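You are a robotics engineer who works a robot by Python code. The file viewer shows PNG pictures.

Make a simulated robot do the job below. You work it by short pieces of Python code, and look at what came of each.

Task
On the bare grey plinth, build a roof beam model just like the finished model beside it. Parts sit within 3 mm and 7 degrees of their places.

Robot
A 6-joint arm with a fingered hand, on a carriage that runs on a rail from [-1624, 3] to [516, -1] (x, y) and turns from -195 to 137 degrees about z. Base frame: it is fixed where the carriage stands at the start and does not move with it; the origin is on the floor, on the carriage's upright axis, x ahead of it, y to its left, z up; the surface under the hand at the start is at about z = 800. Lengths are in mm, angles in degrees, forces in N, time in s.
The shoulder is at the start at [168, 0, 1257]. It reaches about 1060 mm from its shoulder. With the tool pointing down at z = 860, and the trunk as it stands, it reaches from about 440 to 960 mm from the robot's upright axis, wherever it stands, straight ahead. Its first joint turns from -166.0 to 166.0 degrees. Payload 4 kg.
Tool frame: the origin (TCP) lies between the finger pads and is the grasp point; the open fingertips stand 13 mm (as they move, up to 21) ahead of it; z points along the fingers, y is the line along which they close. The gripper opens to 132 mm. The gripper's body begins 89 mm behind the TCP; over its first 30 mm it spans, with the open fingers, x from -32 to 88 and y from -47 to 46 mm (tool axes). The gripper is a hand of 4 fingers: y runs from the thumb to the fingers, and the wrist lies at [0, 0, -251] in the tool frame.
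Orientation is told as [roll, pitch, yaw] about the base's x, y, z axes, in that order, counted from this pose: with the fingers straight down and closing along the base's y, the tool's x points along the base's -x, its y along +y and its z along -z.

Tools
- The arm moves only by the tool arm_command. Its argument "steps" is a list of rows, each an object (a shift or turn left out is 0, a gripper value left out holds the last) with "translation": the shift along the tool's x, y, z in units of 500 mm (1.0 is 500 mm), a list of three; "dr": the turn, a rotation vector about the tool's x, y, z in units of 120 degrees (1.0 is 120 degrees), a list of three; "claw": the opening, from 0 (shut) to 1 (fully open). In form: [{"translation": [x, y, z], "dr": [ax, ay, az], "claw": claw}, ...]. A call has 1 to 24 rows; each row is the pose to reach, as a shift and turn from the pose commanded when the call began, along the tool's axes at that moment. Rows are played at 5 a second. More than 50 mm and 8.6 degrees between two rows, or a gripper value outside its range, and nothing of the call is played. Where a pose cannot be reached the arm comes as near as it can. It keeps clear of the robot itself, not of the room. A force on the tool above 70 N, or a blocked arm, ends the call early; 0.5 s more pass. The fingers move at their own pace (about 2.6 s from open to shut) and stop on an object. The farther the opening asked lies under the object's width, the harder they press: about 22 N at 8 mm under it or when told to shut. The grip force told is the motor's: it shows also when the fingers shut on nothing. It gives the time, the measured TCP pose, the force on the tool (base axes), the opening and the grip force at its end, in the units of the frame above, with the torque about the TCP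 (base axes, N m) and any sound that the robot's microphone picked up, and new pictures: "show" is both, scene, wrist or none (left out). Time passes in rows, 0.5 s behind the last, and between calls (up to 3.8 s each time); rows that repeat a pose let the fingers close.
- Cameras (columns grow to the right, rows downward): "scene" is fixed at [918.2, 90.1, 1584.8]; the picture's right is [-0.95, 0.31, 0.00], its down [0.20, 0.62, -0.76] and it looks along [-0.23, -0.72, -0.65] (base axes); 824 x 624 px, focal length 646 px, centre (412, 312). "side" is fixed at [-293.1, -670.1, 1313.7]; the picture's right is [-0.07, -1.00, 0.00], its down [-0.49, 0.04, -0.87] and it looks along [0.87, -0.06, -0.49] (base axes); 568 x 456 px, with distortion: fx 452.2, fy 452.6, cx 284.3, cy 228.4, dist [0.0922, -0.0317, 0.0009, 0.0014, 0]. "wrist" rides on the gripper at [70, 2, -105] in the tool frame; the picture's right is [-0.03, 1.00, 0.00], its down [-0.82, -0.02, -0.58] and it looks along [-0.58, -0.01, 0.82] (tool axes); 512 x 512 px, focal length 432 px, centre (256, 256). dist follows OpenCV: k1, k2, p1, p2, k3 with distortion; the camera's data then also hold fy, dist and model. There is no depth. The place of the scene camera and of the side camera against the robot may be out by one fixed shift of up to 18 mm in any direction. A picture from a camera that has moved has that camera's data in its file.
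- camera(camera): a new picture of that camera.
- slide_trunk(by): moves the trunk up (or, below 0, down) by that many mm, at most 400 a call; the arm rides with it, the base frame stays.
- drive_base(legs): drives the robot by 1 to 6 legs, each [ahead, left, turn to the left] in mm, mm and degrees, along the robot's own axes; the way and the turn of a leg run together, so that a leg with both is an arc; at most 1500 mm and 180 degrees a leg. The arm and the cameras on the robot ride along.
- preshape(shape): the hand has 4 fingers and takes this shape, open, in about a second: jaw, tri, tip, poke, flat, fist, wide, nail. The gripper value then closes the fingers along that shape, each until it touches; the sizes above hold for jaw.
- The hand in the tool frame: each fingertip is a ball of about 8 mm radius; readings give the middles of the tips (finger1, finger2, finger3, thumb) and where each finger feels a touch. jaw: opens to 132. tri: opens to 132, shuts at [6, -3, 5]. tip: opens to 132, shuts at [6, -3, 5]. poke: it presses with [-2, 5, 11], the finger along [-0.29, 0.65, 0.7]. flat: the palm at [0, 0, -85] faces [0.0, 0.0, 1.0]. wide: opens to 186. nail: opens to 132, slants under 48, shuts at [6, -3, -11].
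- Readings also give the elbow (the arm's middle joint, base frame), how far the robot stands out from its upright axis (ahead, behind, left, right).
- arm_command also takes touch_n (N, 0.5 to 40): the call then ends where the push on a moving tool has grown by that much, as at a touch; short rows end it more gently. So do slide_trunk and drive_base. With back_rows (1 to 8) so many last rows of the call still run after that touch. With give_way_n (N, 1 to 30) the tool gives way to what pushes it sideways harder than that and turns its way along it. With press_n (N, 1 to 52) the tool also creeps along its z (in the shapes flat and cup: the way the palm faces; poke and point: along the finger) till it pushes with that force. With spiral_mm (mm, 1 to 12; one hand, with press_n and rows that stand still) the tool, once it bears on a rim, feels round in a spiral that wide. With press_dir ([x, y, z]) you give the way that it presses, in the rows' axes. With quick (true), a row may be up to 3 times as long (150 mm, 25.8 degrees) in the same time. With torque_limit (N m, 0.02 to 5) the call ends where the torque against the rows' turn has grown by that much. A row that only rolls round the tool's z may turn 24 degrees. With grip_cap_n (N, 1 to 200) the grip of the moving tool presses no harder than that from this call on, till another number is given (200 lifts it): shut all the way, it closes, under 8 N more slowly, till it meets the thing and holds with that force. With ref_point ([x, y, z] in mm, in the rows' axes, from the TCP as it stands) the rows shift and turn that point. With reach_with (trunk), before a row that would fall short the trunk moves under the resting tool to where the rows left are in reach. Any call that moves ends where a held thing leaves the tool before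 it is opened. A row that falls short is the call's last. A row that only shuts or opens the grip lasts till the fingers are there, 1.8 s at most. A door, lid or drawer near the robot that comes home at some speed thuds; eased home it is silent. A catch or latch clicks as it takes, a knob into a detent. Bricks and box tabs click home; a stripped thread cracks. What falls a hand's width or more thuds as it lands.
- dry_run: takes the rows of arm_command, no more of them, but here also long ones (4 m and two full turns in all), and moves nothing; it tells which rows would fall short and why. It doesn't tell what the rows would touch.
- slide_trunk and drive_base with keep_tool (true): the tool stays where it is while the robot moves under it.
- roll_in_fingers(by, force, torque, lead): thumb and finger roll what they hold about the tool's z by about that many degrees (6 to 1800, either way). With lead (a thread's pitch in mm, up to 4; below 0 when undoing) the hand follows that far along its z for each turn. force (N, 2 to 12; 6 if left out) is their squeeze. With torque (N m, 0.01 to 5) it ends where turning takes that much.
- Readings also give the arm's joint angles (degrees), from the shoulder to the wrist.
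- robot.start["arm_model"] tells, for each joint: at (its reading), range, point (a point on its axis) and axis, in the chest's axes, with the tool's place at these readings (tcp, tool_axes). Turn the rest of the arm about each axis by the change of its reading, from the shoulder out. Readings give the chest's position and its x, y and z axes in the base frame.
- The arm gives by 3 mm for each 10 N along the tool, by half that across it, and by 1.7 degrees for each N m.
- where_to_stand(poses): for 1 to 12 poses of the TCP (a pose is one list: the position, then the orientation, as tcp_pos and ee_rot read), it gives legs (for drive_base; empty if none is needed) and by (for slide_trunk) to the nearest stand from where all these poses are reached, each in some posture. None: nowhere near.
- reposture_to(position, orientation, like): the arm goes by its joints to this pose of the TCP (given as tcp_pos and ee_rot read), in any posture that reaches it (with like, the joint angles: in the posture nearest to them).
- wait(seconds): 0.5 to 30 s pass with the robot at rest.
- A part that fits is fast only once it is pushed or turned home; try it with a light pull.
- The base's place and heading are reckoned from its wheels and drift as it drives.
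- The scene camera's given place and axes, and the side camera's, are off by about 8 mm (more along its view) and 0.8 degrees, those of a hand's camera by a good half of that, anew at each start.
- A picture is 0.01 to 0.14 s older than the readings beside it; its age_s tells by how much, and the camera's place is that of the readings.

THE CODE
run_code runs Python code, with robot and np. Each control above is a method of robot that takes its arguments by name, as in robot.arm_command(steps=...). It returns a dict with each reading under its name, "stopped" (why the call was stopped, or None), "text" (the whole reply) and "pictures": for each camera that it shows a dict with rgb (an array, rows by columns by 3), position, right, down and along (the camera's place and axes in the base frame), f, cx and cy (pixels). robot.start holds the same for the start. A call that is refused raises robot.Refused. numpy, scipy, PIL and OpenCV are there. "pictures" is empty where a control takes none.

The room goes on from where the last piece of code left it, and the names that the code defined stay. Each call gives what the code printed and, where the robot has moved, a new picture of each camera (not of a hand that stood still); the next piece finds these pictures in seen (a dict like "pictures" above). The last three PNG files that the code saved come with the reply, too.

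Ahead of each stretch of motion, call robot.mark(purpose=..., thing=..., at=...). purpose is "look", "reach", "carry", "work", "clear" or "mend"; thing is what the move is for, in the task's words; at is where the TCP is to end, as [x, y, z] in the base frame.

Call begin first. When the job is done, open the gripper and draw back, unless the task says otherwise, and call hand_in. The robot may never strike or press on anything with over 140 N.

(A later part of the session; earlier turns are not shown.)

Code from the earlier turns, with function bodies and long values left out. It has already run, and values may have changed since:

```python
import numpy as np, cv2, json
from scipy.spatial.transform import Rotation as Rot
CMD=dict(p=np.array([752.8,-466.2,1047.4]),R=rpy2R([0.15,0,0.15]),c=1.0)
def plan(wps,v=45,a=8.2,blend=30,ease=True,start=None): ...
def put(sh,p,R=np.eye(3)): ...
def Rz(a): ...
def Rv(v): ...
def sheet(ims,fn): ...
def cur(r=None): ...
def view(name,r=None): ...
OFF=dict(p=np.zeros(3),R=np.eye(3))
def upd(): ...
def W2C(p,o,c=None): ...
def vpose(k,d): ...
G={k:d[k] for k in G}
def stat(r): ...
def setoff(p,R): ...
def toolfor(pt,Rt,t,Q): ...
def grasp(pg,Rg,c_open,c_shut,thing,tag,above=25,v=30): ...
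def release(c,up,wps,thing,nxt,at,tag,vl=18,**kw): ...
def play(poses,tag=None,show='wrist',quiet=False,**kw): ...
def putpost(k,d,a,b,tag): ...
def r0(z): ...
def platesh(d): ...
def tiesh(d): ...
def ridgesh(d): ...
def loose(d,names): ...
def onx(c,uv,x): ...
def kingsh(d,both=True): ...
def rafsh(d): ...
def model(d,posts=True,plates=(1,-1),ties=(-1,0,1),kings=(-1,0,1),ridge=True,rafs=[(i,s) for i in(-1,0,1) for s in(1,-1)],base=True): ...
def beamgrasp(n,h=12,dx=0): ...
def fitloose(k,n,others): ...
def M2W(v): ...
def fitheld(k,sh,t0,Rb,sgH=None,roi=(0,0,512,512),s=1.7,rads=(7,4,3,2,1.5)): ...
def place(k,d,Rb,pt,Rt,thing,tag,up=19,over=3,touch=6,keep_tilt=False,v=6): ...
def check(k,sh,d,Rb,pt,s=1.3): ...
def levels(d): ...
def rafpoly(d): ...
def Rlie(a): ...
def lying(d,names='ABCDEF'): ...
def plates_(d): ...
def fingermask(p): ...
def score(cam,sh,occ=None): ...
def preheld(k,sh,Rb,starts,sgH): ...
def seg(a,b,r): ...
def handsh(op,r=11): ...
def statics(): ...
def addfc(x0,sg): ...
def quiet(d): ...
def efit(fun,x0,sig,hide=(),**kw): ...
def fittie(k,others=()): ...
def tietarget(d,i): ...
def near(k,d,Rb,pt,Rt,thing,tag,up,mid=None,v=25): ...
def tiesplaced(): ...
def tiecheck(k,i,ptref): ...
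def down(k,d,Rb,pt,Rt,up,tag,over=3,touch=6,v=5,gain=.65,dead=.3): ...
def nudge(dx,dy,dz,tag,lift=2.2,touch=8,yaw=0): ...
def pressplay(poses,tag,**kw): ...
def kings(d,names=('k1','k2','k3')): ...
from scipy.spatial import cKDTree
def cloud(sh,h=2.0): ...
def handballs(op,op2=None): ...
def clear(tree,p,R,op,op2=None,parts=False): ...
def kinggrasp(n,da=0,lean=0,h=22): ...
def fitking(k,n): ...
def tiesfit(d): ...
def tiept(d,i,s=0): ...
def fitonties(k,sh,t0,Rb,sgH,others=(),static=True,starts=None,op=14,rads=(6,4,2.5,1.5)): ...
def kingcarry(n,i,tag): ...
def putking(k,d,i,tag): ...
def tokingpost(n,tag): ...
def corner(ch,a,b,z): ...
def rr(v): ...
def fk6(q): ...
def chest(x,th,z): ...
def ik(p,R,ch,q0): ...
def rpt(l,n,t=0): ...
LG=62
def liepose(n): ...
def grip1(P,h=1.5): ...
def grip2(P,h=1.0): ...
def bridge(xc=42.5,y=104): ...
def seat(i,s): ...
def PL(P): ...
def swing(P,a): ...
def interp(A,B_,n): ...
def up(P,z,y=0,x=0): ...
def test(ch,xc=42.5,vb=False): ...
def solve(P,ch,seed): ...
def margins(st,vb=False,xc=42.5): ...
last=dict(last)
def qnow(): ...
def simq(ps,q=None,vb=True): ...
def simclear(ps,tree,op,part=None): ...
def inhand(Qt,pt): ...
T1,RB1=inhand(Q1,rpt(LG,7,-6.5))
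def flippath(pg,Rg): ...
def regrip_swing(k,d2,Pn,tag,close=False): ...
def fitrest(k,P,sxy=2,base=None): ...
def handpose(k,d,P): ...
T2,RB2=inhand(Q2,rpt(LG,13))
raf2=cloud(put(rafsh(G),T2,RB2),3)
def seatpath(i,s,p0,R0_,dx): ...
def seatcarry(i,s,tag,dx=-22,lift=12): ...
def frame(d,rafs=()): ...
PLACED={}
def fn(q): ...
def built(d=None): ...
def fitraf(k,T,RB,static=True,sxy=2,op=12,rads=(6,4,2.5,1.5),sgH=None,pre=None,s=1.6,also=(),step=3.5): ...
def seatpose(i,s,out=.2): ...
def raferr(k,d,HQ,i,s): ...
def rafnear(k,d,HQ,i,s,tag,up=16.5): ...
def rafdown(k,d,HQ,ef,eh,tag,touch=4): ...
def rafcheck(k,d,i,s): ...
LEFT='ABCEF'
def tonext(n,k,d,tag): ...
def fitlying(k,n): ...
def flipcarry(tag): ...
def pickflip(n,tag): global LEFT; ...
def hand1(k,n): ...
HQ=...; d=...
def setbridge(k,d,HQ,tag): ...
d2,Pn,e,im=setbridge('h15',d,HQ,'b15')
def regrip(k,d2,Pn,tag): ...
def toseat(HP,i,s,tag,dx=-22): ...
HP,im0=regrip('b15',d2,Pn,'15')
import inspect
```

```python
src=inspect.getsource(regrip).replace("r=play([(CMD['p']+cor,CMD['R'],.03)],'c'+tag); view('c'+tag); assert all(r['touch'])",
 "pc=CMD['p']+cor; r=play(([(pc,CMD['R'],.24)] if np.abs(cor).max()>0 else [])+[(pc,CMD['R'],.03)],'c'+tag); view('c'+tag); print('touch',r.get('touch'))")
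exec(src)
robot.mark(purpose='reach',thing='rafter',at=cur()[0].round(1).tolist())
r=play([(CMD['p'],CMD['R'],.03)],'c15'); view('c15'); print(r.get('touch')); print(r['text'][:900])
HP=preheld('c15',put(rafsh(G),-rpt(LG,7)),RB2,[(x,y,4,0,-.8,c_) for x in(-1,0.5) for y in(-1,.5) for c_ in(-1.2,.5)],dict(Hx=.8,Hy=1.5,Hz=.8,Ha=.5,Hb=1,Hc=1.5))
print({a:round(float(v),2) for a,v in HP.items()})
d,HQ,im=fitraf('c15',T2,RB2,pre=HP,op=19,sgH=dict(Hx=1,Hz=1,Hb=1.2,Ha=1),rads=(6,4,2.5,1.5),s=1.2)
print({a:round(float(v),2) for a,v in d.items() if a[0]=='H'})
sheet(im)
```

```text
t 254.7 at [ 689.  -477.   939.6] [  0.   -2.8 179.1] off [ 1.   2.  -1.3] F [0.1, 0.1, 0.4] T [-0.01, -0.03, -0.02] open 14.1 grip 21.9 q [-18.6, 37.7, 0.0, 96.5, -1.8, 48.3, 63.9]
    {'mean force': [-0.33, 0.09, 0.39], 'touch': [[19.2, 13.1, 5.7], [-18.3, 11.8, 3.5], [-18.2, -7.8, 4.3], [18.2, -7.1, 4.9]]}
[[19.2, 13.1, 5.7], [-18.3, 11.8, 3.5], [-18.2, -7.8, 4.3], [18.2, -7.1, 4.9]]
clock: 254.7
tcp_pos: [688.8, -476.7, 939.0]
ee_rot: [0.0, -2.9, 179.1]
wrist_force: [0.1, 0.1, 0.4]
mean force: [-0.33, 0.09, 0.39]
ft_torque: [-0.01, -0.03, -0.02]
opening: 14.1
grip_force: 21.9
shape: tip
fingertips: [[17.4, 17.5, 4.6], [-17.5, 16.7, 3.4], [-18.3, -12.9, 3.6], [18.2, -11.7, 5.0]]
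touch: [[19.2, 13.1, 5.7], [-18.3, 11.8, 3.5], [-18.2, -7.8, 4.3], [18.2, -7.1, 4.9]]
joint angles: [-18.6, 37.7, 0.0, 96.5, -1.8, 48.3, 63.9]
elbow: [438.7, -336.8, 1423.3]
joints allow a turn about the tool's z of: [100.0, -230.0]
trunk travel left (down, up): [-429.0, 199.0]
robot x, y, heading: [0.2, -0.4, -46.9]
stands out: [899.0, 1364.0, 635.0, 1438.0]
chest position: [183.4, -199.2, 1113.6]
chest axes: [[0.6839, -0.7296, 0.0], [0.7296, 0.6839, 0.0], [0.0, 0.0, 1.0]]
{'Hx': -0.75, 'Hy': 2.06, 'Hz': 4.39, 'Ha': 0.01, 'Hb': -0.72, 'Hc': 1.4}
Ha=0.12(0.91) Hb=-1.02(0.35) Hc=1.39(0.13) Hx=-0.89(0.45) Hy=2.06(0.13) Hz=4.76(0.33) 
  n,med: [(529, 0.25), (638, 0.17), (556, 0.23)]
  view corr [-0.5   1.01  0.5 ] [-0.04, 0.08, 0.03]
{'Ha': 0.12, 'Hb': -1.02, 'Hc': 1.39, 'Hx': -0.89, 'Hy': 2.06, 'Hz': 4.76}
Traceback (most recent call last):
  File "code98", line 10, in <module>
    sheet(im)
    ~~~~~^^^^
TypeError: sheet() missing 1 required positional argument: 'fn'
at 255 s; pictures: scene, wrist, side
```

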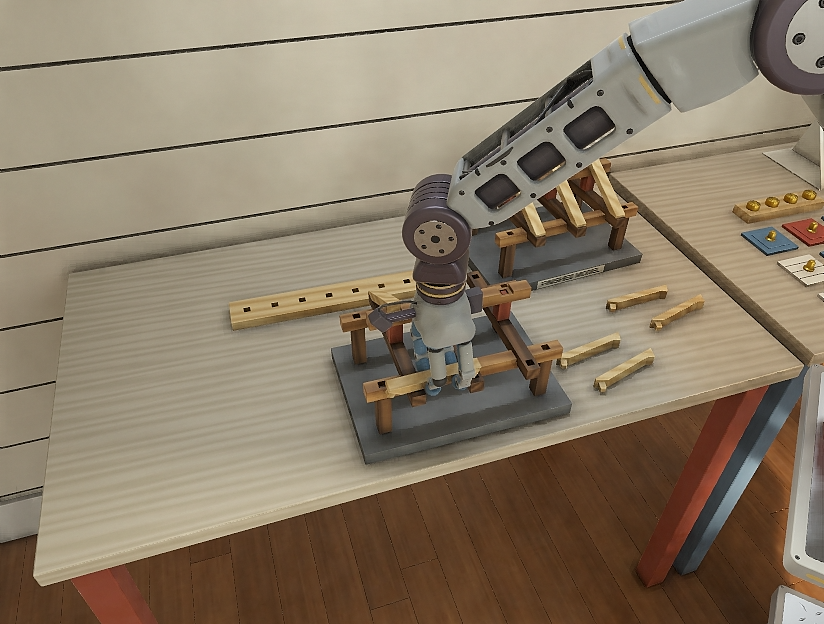

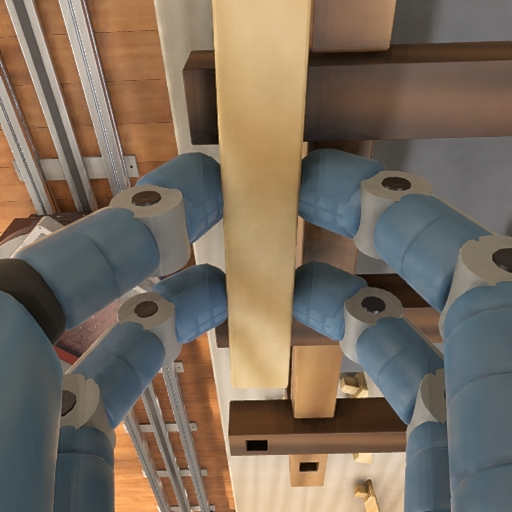

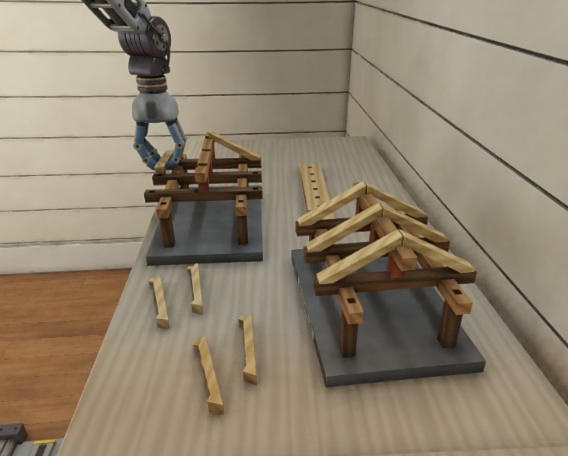

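```python
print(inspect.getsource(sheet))
HP={a:v for a,v in d.items() if a[0]=='H'}
d,HQ,im=toseat(HP,0,-1,'15',dx=15)
print({a:round(float(v),2) for a,v in d.items() if a[0]=='H'})
sheet(im,'/tmp/o.png')
```

```text
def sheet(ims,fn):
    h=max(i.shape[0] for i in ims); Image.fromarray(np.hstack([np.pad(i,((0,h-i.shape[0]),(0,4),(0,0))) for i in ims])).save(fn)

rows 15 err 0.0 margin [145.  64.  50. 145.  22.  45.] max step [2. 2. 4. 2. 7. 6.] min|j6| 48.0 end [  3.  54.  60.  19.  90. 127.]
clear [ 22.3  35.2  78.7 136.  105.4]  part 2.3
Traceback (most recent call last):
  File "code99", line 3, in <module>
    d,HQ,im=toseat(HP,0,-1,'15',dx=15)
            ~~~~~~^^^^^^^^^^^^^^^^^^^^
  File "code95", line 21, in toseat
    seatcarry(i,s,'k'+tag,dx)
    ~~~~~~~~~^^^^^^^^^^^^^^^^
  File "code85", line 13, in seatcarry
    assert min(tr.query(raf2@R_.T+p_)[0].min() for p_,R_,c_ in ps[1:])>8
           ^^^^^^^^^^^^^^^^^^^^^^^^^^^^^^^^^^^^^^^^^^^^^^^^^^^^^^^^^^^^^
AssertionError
at 255 s; pictures: scene, wrist, side
```

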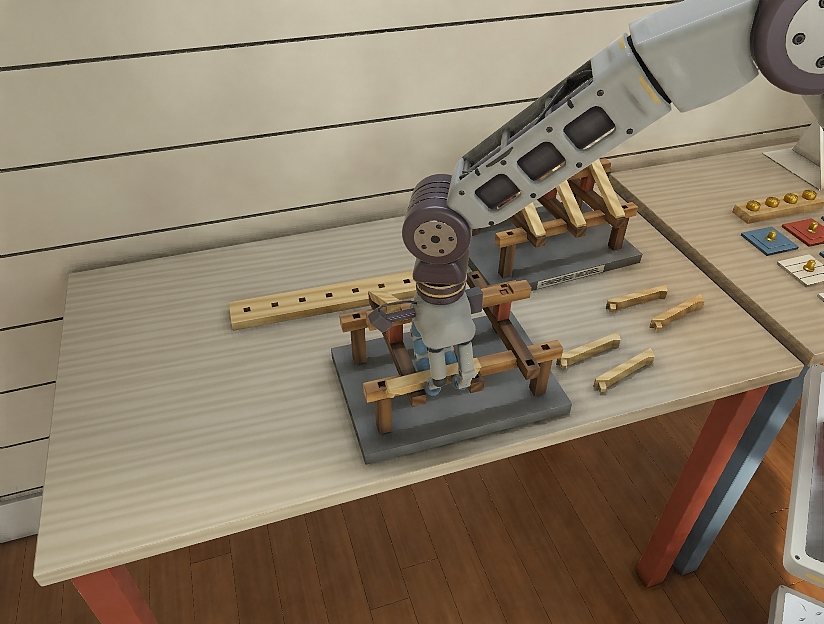

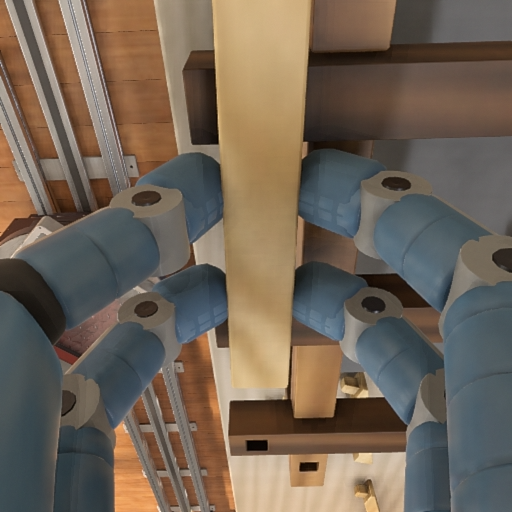

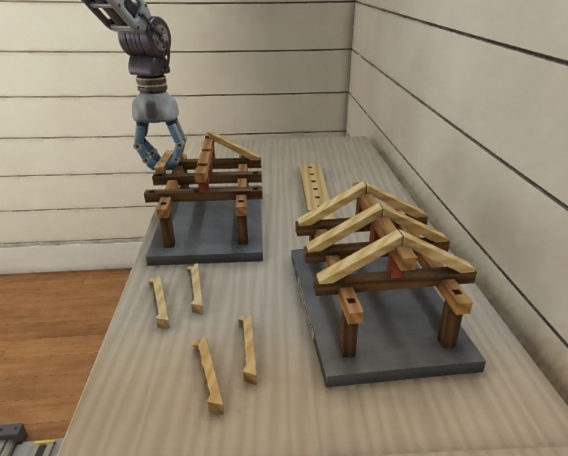

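```python
def planseat(i,s,dx,lift=12):
    p=CMD['p']+OFF['p']; R=OFF['R']@CMD['R']; w,hv=seatpath(i,s,p,R,dx)
    ps=plan([(CMD['p']+[0,0,lift],CMD['R'])],v=12,ease=False); ps+=plan([W2C(a,b) for a,b in w],start=dict(p=ps[-1][0],R=ps[-1][1],c=CMD['c']),blend=50,a=7.5)
    return ps,hv
ps,hv=planseat(0,-1,15)
cl=cloud(built(),3); tr=cKDTree(cl)
for p_,R_,c_ in ps:
    P=raf2@R_.T+p_; dd,ii=tr.query(P); j=dd.argmin(); print(p_.round(0),round(dd[j],1),P[j].round(0),cl[ii[j]].round(0))
print(OFF['p'],hv)
```

```text
[ 688. -479.  953.] 12.6 [ 644. -478.  937.] [ 644. -478.  924.]
[ 688. -483.  974.] 31.3 [ 760. -492.  948.] [ 759. -494.  916.]
[ 687. -493. 1002.] 53.0 [ 756. -509.  973.] [ 736. -509.  924.]
[ 682. -505. 1011.] 35.5 [ 753. -539.  997.] [ 751. -569.  979.]
[ 678. -518. 1019.] 19.5 [ 745. -552.  988.] [ 745. -569.  979.]
[ 674. -531. 1027.] 6.7 [ 735. -573.  996.] [ 734. -580.  995.]
[ 669. -544. 1036.] 2.3 [ 724. -581.  997.] [ 724. -580.  995.]
[ 665. -557. 1041.] 14.0 [ 714. -599. 1000.] [ 714. -593.  987.]
[ 663. -572. 1040.] 21.9 [ 705. -618.  996.] [ 714. -608.  978.]
[ 661. -587. 1038.] 31.1 [ 696. -637.  991.] [ 714. -624.  969.]
[ 659. -602. 1036.] 40.9 [ 686. -654.  987.] [ 714. -640.  960.]
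[ 656. -617. 1034.] 49.5 [ 665. -610. 1023.] [ 665. -588.  979.]
[ 655. -629. 1026.] 48.5 [ 662. -612. 1021.] [ 662. -588.  979.]
[ 654. -629. 1005.] 25.7 [ 653. -682.  950.] [ 648. -683.  924.]
[ 654. -628.  994.] 14.6 [ 650. -688.  939.] [ 648. -689.  924.]
[-0.4   4.01 -0.03] [ 653.95 -624.24  994.39]
at 255 s; pictures: none, as the robot has not moved
```

```python
def seatpath(i,s,p0,R0_,dx):
    ps_,Rs_=grip2(seat(i,s)); rv=Rot.from_matrix(R0_.T@Rs_).as_rotvec(); mid=lambda a:R0_@Rot.from_rotvec(rv*a).as_matrix()
    hv=ps_+[dx,0,27]
    if s<0: return [(p0+[-8,-10,64],mid(.1)),([(p0[0]+4*hv[0])/5-8,-552,1054],mid(.5)),(hv+[0,-2,42],mid(.92)),(hv,Rs_)],hv
    return [(p0+[0,0,45],mid(.12)),((p0+2*hv)/3+[0,8,38],mid(.7)),(hv+[0,2,10],mid(.97)),(hv,Rs_)],hv
ps,hv=planseat(0,-1,15)
m=[]
for p_,R_,c_ in ps:
    P=raf2@R_.T+p_; dd,ii=tr.query(P); j=dd.argmin(); m.append(round(dd[j],1))
print(m)
if min(m[1:])>13:
    d,HQ,im=toseat(HP,0,-1,'15',dx=15)
    print({a:round(float(v),2) for a,v in d.items() if a[0]=='H'})
    sheet(im,'/tmp/o.png')
```

```text
[np.float64(12.6), np.float64(32.4), np.float64(54.0), np.float64(37.9), np.float64(23.3), np.float64(10.0), np.float64(13.3), np.float64(27.5), np.float64(34.6), np.float64(41.4), np.float64(48.3), np.float64(53.7), np.float64(54.2), np.float64(29.5), np.float64(14.6)]
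at 255 s; pictures: none, as the robot has not moved
```

```python
def yawtilt(R0_,Rs_):
    a0=np.degrees(np.arctan2(R0_[1,1],R0_[0,1])); a1=np.degrees(np.arctan2(Rs_[1,1],Rs_[0,1])); dy=(a1-a0+180)%360-180
    rv=Rot.from_matrix(R0_.T@Rz(-dy)@Rs_).as_rotvec()
    return lambda a,b:Rz(dy*a)@R0_@Rot.from_rotvec(rv*b).as_matrix()
def seatpath(i,s,p0,R0_,dx):
    ps_,Rs_=grip2(seat(i,s)); mid=yawtilt(R0_,Rs_)
    hv=ps_+[dx,0,27]
    if s<0: return [(p0+[-8,-10,62],mid(.12,0.03)),([(p0[0]+4*hv[0])/5-6,-555,1048],mid(.62,.3)),(hv+[0,-2,40],mid(.95,.85)),(hv,Rs_)],hv
    return [(p0+[0,0,45],mid(.12,.05)),((p0+2*hv)/3+[0,8,38],mid(.7,.6)),(hv+[0,2,10],mid(.97,.97)),(hv,Rs_)],hv
ps,hv=planseat(0,-1,15)
m=[]
for p_,R_,c_ in ps:
    P=raf2@R_.T+p_; dd,ii=tr.query(P); j=dd.argmin(); m.append(float(round(dd[j],1)))
print(m)
if min(m[1:])>13:
    d,HQ,im=toseat(HP,0,-1,'15',dx=15)
    print({a:round(float(v),2) for a,v in d.items() if a[0]=='H'})
    sheet(im,'/tmp/o.png')
```

```text
[12.6, 28.9, 50.9, 41.1, 25.4, 13.8, 4.4, 14.4, 30.0, 40.9, 46.4, 47.9, 50.8, 52.5, 30.6, 14.6]
at 255 s; pictures: none, as the robot has not moved
```

```python
def seatpath(i,s,p0,R0_,dx):
    ps_,Rs_=grip2(seat(i,s)); mid=yawtilt(R0_,Rs_)
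    hv=ps_+[dx,0,27]
    if s<0: return [(p0+[-12,-14,82],mid(.18,0.08)),([(p0[0]+4*hv[0])/5-6,-558,1062],mid(.62,.45)),(hv+[0,-2,42],mid(.95,.9)),(hv,Rs_)],hv
    return [(p0+[0,0,45],mid(.12,.05)),((p0+2*hv)/3+[0,8,38],mid(.7,.6)),(hv+[0,2,10],mid(.97,.97)),(hv,Rs_)],hv
ps,hv=planseat(0,-1,15)
m=[]
for p_,R_,c_ in ps:
    P=raf2@R_.T+p_; dd,ii=tr.query(P); j=dd.argmin(); m.append(float(round(dd[j],1)))
print(m)
if min(m[1:])>13:
    d,HQ,im=toseat(HP,0,-1,'15',dx=15)
    print({a:round(float(v),2) for a,v in d.items() if a[0]=='H'})
    sheet(im,'/tmp/o.png')
```

```text
[12.6, 27.3, 50.0, 49.4, 36.1, 22.0, 15.5, 21.7, 36.1, 47.2, 51.8, 54.6, 55.5, 55.3, 30.0, 14.6]
rows 16 err 0.0 margin [145.  64.  50. 145.  22.  45.] max step [2. 3. 4. 3. 5. 6.] min|j6| 48.0 end [  3.  54.  60.  19.  90. 127.]
clear [ 22.3  35.2  77.5 134.5 105. ]  part 14.6
t 258.4 at [ 655.7 -625.3  994.2] [  0.3 -30.1  88.9] off [ 1.4  2.9 -0.2] F [-0.2, -0.7, 0.2] T [0.01, 0.01, -0.01] open 14.1 grip 21.7 q [2.7, 54.2, 0.0, 60.0, 19.2, 89.6, 127.2]
    {'touch': [[18.8, 13.3, 4.6], [-18.1, 12.1, 4.5], [-19.2, -7.4, 4.6], [19.2, -7.0, 4.5]]}
off hover [ 1.76 -1.08 -0.21]
Ha=0.19(0.91) Hb=-1.54(0.40) Hc=1.47(0.10) Hx=-0.88(0.52) Hy=2.04(0.11) Hz=4.66(0.30) 
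  n,med: [(736, 0.32), (955, 0.16), (550, 0.23), (116, 0.27)]
  view corr [-1.15  0.83  0.55] [-0.12, -0.01, -0.1]
{'Ha': 0.19, 'Hb': -1.54, 'Hc': 1.47, 'Hx': -0.88, 'Hy': 2.04, 'Hz': 4.66}
at 258 s; pictures: scene, wrist, side, o.png
```

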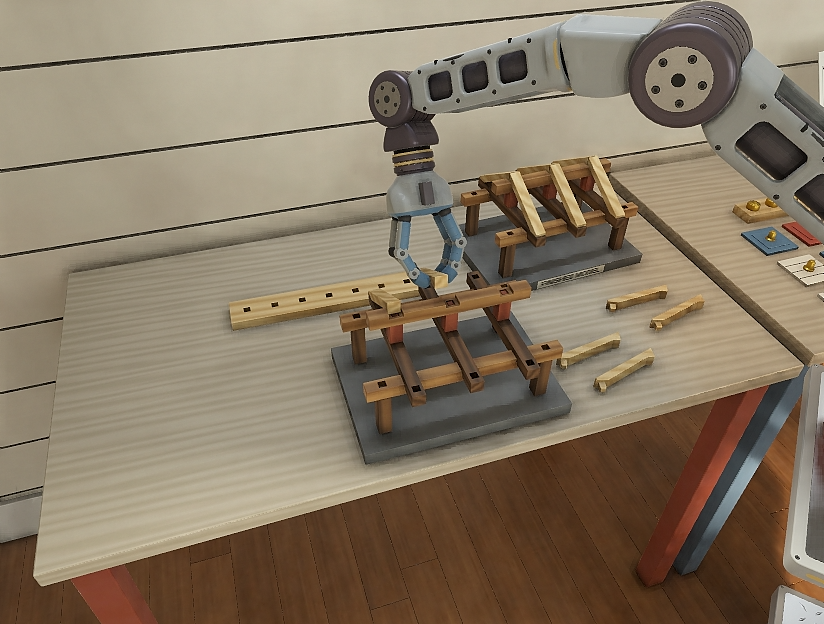

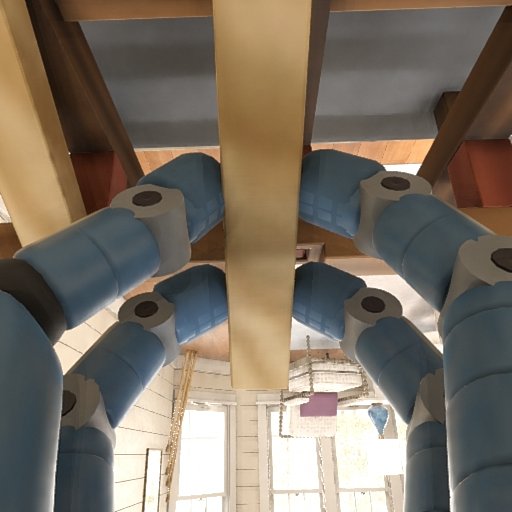

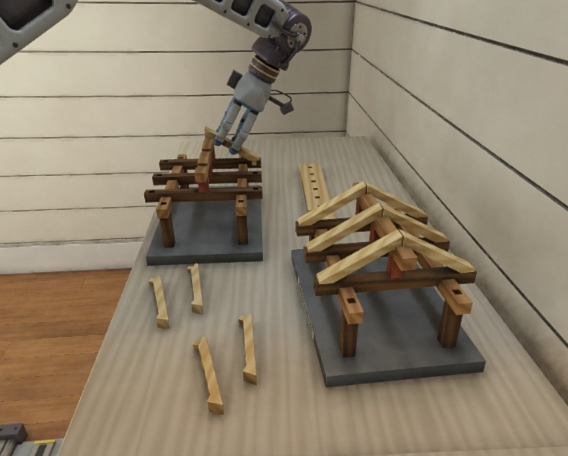

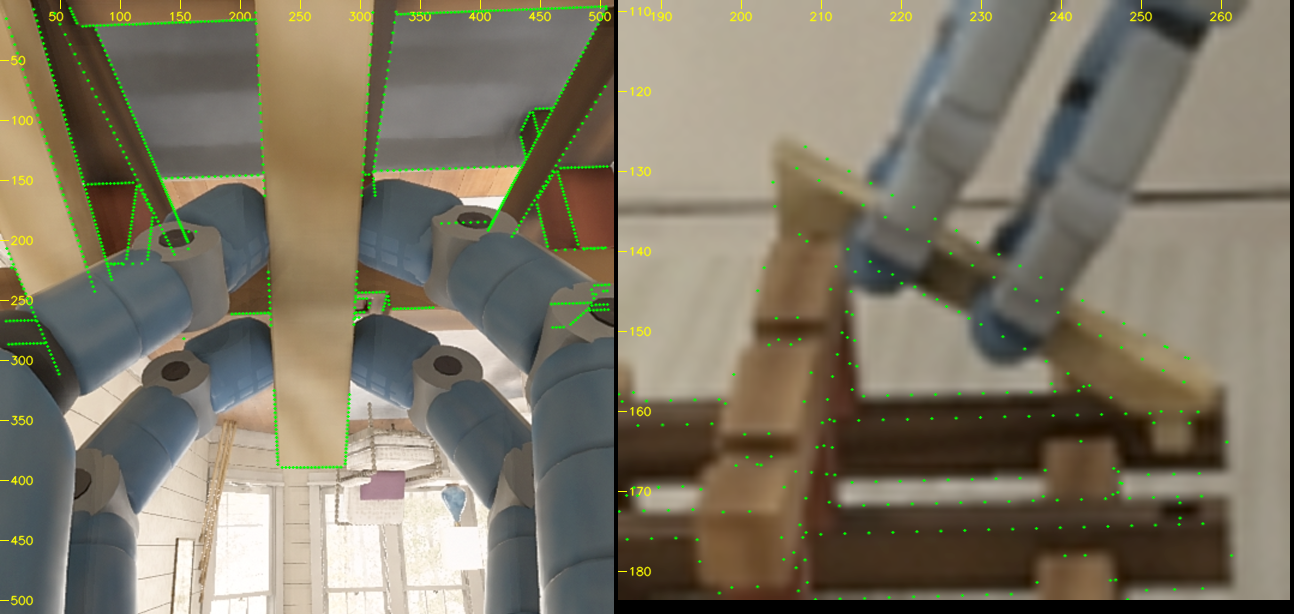

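```python
def near_fit(k,d,HQ,i,s,tag):
    rafnear(k,d,HQ,i,s,tag)
    dn,HQn,im=fitraf(tag,T2,RB2,pre=d,op=19,sgH=dict(Hx=.4,Hy=.3,Hz=.3,Hb=.4,Ha=.5,Hc=.2),rads=(4,2.5,1.5),s=1.2)
    ef,eh,P=raferr(tag,dn,HQn,i,s); sheet(im,'/tmp/o.png'); return dn,HQn,ef,eh,P
dn,HQn,ef,eh,P=near_fit('k15',d,HQ,0,-1,'n15')
```

```text
t 259.4 at [ 641.2 -624.7  981.5] [ -1.  -28.8  91.3] off [ 0.5  3.7 -0.6] F [0.1, 0.0, 0.1] T [-0.01, 0.0, -0.04] open 14.1 grip 22.1 q [3.3, 52.5, 0.0, 65.1, 18.3, 85.4, 123.6]
    {'touch': [[18.6, 12.9, 4.8], [-18.1, 12.4, 4.4], [-19.7, -8.6, 4.2], [19.4, -7.5, 5.0]]}
Ha=0.18(0.48) Hb=-1.63(0.28) Hc=1.44(0.11) Hx=-0.90(0.31) Hy=2.00(0.10) Hz=4.72(0.21) 
  n,med: [(630, 0.27), (939, 0.17), (534, 0.23)]
  view corr [-0.71  0.93  0.7 ] [-0.03, 0.03, -0.06]
foot err [-0.22  0.99 16.04] head err [-0.47  0.84 16.34] rot [ 0.17 -0.25  0.02]
at 259 s; pictures: scene, wrist, side, o.png
```

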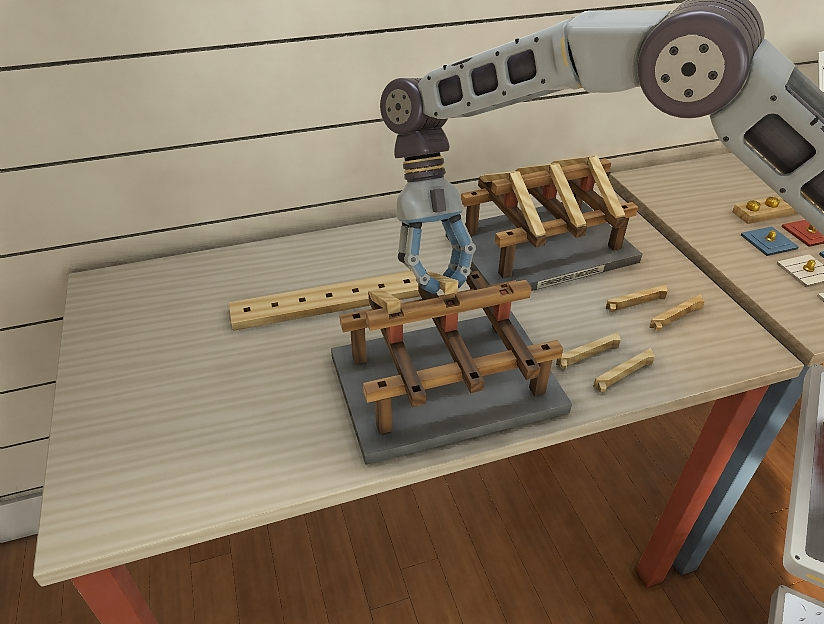

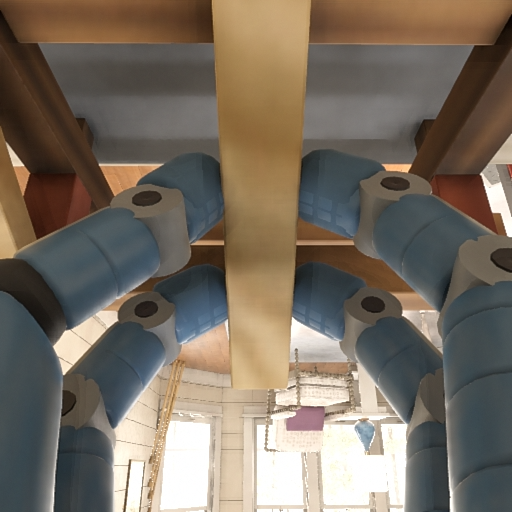

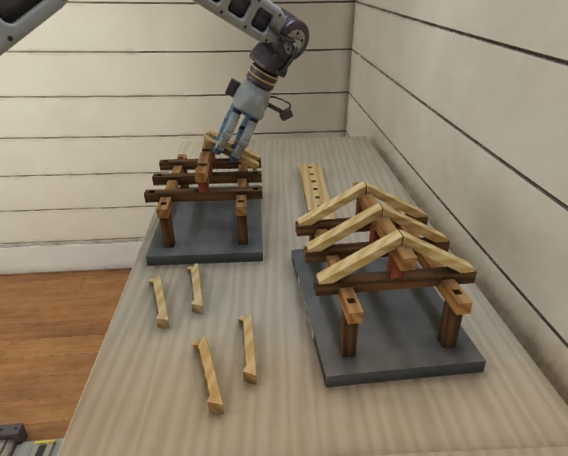

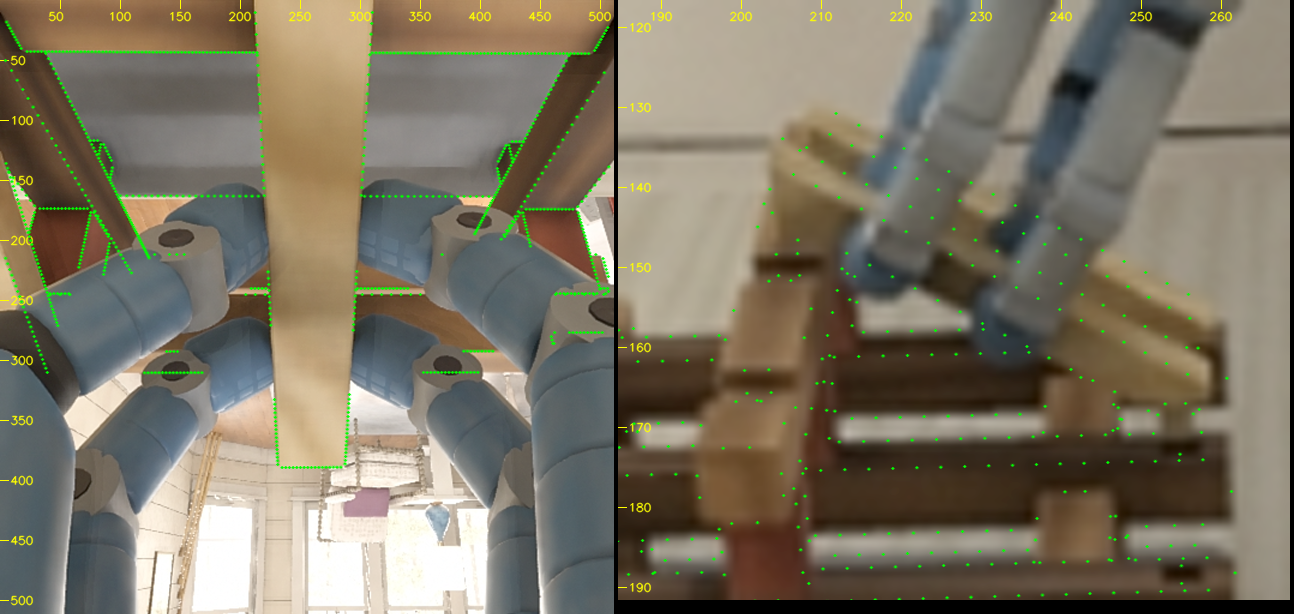

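```python
def down_fit(k,dn,HQn,ef,eh,i,s,tag):
    rafdown(k,dn,HQn,ef,eh,tag)
    di,HQi,im,ef,eh,P=rafcheck(tag,dn,i,s); sheet(im,'/tmp/o.png'); return di,HQi,ef,eh,P
di,HQi,ef,eh,P=down_fit('n15',dn,HQn,ef,eh,0,-1,'i15')
```

```text
correct [ 0.26 -0.58]
STOPPED: touch in row 5 of 5
t 261.1 at [ 641.5 -625.2  965.5] [ -0.9 -28.7  91.3] off [0.5 3.8 0.1] F [0.3, 1.1, 1.4] T [-0.04, -0.04, -0.02] open 14.2 grip 21.9 q [3.3, 53.6, 0.0, 65.4, 18.3, 84.0, 123.1]
    {'touch': [[18.6, 13.3, 5.0], [-18.1, 12.2, 3.3], [-18.8, -8.1, 3.3], [19.4, -7.6, 4.3]], 'stopped in row 5': "the force on the tool changed by as much as was asked; the commanded pose now lies on the row's line, as far along as the tool got"}
Ha=0.17(0.64) Hb=-1.47(0.35) Hc=1.49(0.14) Hx=-0.88(0.39) Hy=1.98(0.11) Hz=4.79(0.26) 
  n,med: [(676, 0.32), (928, 0.16), (514, 0.22)]
  view corr [-1.1   0.01  0.38] [-0.08, 0.01, -0.03]
foot err [-0.29 -0.6  -0.04] head err [-0.48 -0.53 -0.18] rot [-0.08 -0.21  0.01]
at 261 s; pictures: scene, wrist, side, o.png
```

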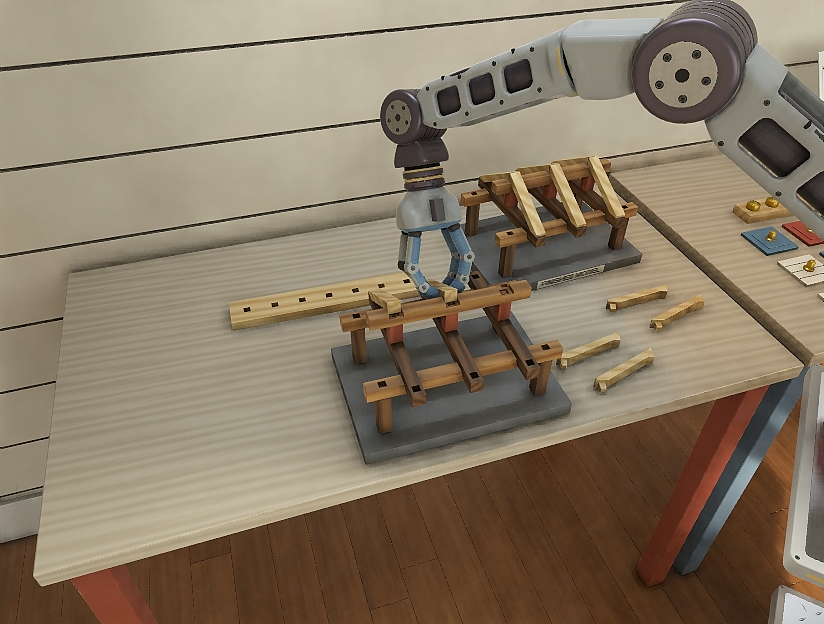

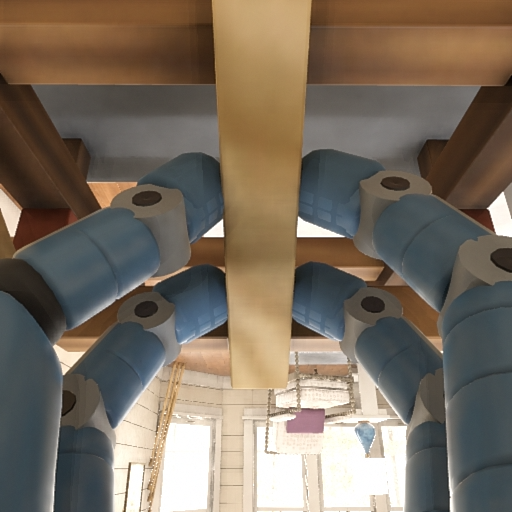

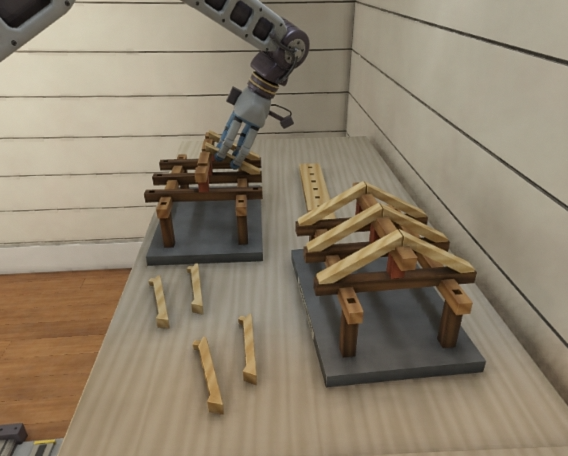

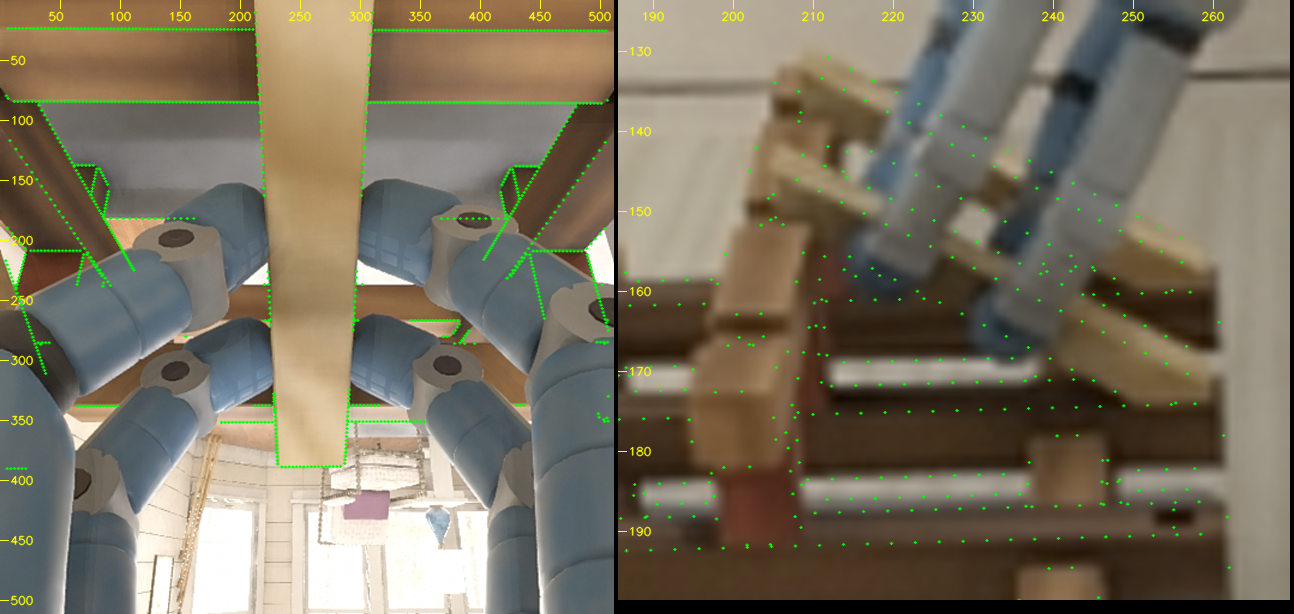

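```python
PLACED[(0,-1)]=seatpose(0,-1)
im=tonext('B','i15',di,'v16'); sheet([im],'/tmp/o.png'); print(LEFT,grip1(liepose('B'))[0],cur()[0])
```

```text
rows 18 err 0.0 margin [147.  64.  18. 146.  26.  49.] max step [2. 4. 7. 2. 9. 8.] min|j6| 20.0 end [ 17.  31. 129.   1.  20.  17.]
clear [ 19.9  38.4  94.7 111.9  52.3] 
t 266.7 at [ 369.  -569.4  867. ] [  -0.3   -0.2 -171. ] off [-1.   2.7  0.6] F [-0.1, 0.3, -0.1] T [-0.05, -0.02, -0.01] open 27.9 grip 0.0 q [16.5, 30.6, 0.0, 129.5, -0.5, 20.2, 18.1]
TZ=800.43(0.39) B_x=440.25(0.36) B_y=-555.61(0.18) B_a=-201.24(0.13)
  n,med: [(154, 0.12)]
  was [np.float64(438.6), np.float64(-555.2), np.float64(-201.2)]
ABEF [ 371.06 -568.66  816.84] [ 368.98 -569.41  866.97]
at 267 s; pictures: scene, wrist, side, o.png
```

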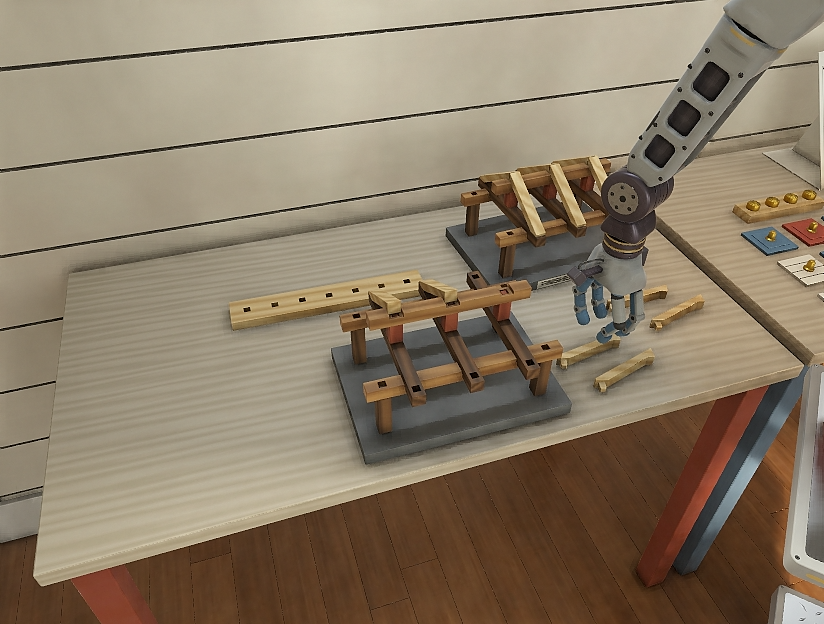

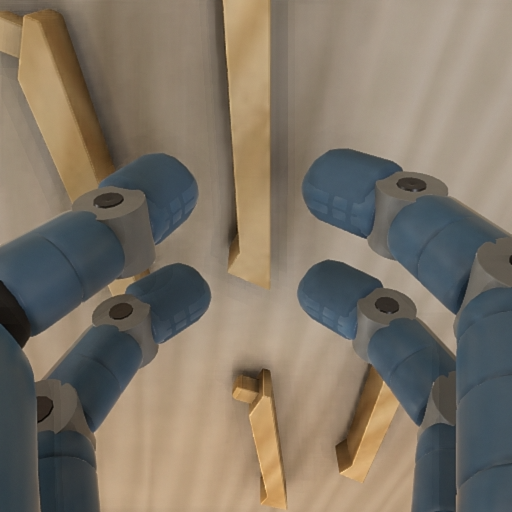

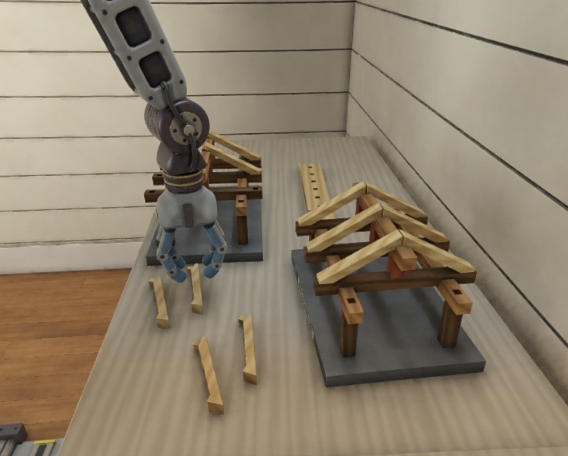

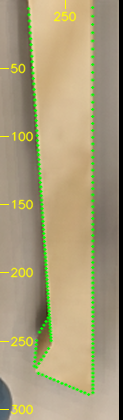

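```python
def pickflip(n,tag):
    global LEFT
    upd(); pg,Rg=grip1(liepose(n)); pg=pg-[0,0,.8]; r=grasp(pg,Rg,.2,0.,'rafter','g'+tag,v=26); print(cur()[0]-pg,r.get('touch')); assert len(r.get('touch') or [])==4 and all(r['touch']); LEFT=LEFT.replace(n,'')
    flipcarry('h'+tag); return fitraf('h'+tag,T1,RB1,rads=(9,6,4,2.5,1.5),s=1.2,step=5)
d,HQ,im=pickflip('B','16'); sheet(im,'/tmp/o.png')
```

```text
t 269.2 at [ 372.  -568.7  816.1] [  -0.     0.2 -170.9] off [-0.   2.6  0.7] F [0.2, -0.7, -0.3] T [-0.01, 0.03, 0.0] open 11.3 grip 22.0 q [16.2, 37.7, 0.0, 129.2, 0.8, 13.0, 17.1]
    {'touch': [[17.8, 8.4, 4.3], [-18.2, 7.2, 3.9], [-18.7, -6.4, 4.0], [19.0, -6.9, 3.4]]}
[ 0.96 -0.04  0.08] [[17.8, 8.4, 4.3], [-18.2, 7.2, 3.9], [-18.7, -6.4, 4.0], [19.0, -6.9, 3.4]]
rows 18 err 0.0 margin [119.  62.  11.  73.  25.   9.] max step [ 9.  6.  4. 17.  7. 23.] min|j6| 13.0 end [-45.  56. 110. -91.  90. 163.]
clear [  9.7   9.2  77.1 102.2  47.5]  part 25.6
t 273.3 at [ 683.7 -461.5  964.5] [ 90.1  -3.  179.3] off [-0.4  4.2 -1.1] F [0.4, 0.3, -0.1] T [-0.03, -0.04, 0.0] open 11.2 grip 21.8 q [-45.5, 55.8, 0.0, 110.0, -90.6, 90.0, 162.8]
    {'touch': [[19.6, 7.8, 3.3], [-18.4, 6.2, 4.4], [-18.0, -7.5, 4.0], [19.0, -5.7, 4.0]]}
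Ha=-0.34(0.76) Hb=-0.66(0.28) Hc=0.99(0.11) Hx=-2.30(0.26) Hy=0.07(0.12) Hz=5.68(0.27) 
  n,med: [(548, 0.27), (600, 0.16), (406, 0.21)]
  view corr [-0.38  1.49  0.13] [-0.0, 0.01, 0.09]
at 273 s; pictures: scene, wrist, side, o.png
```

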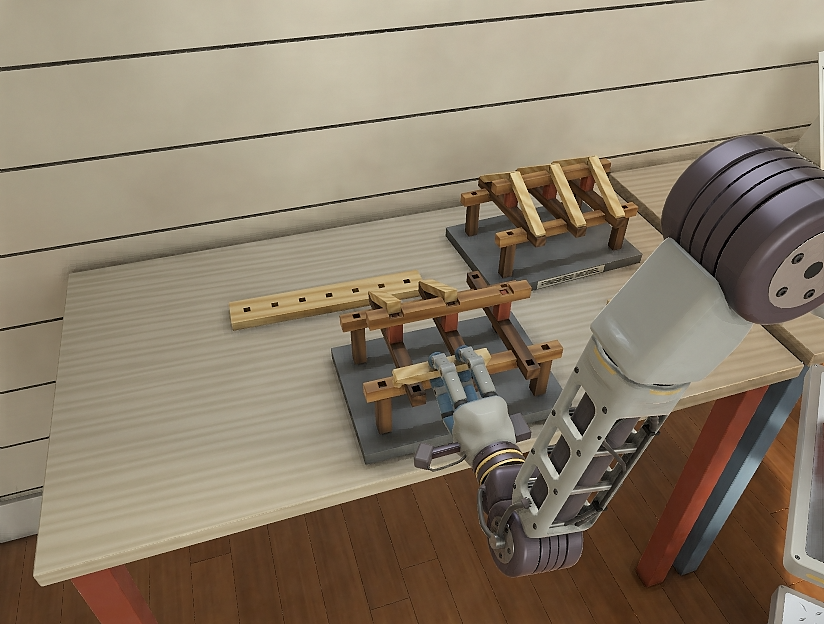

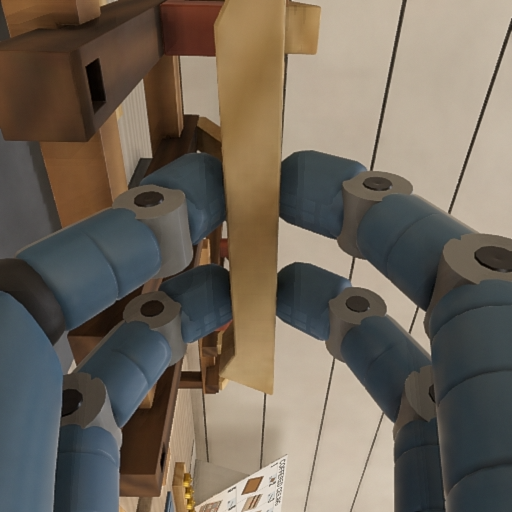

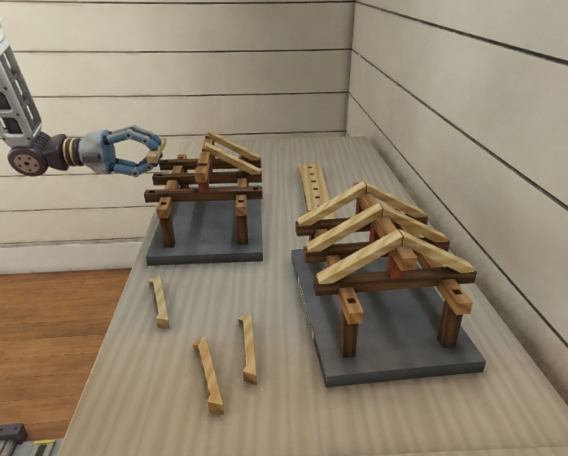

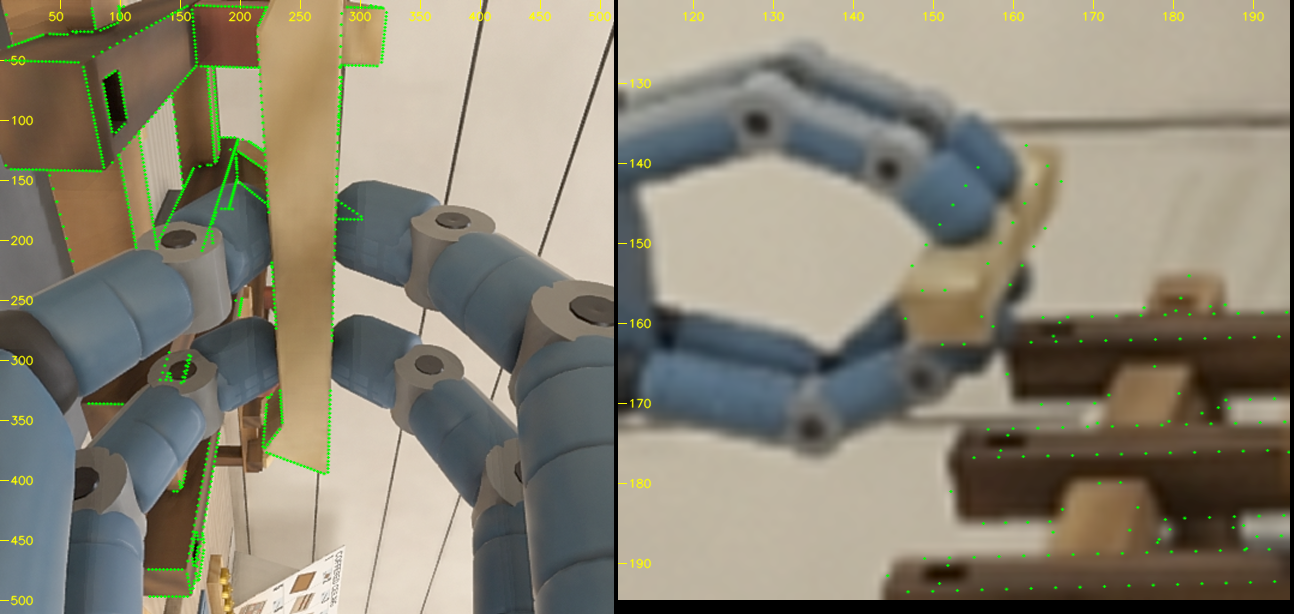

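```python
d2,Pn,e,im=setbridge('h16',d,HQ,'b16'); sheet(im,'/tmp/o.png')
```

```text
target [ 683.93 -467.9   934.54] [0.17 1.08 0.51] [3.2, 2.8, 74.1, 127.1, 78.6]
rows 7 err 0.0 margin [118.  59.  37.  72.  25.   8.] max step [1. 1. 0. 1. 0. 0.] min|j6| 89.0 end [-44.  59. 108. -92.  89. 164.]
t 275.2 at [ 684.2 -471.5  934.2] [ 90.   -3.8 179.8] off [-0.6  2.1  0.2] F [0.0, -0.7, 3.0] T [0.04, 0.04, -0.05] open 11.3 grip 22.4 q [-44.4, 59.6, 0.0, 108.4, -92.1, 89.5, 164.2]
    {'touch': [[17.7, 7.9, 4.1], [-17.4, 8.2, 4.5], [-18.1, -6.4, 3.9], [19.4, -5.9, 4.0]]}
Ha=0.10(0.78) Hb=-0.72(0.29) Hc=0.56(0.11) Hx=-2.25(0.25) Hy=0.41(0.13) Hz=5.59(0.27) 
  n,med: [(657, 0.43), (609, 0.17), (404, 0.2)]
  view corr [-0.21  1.88 -0.12] [-0.05, 0.02, 0.11]
rafter vs bridge [-2.22 -1.61 -0.15] [ 0.05  0.2  -0.09]
at 275 s; pictures: scene, wrist, side, o.png
```

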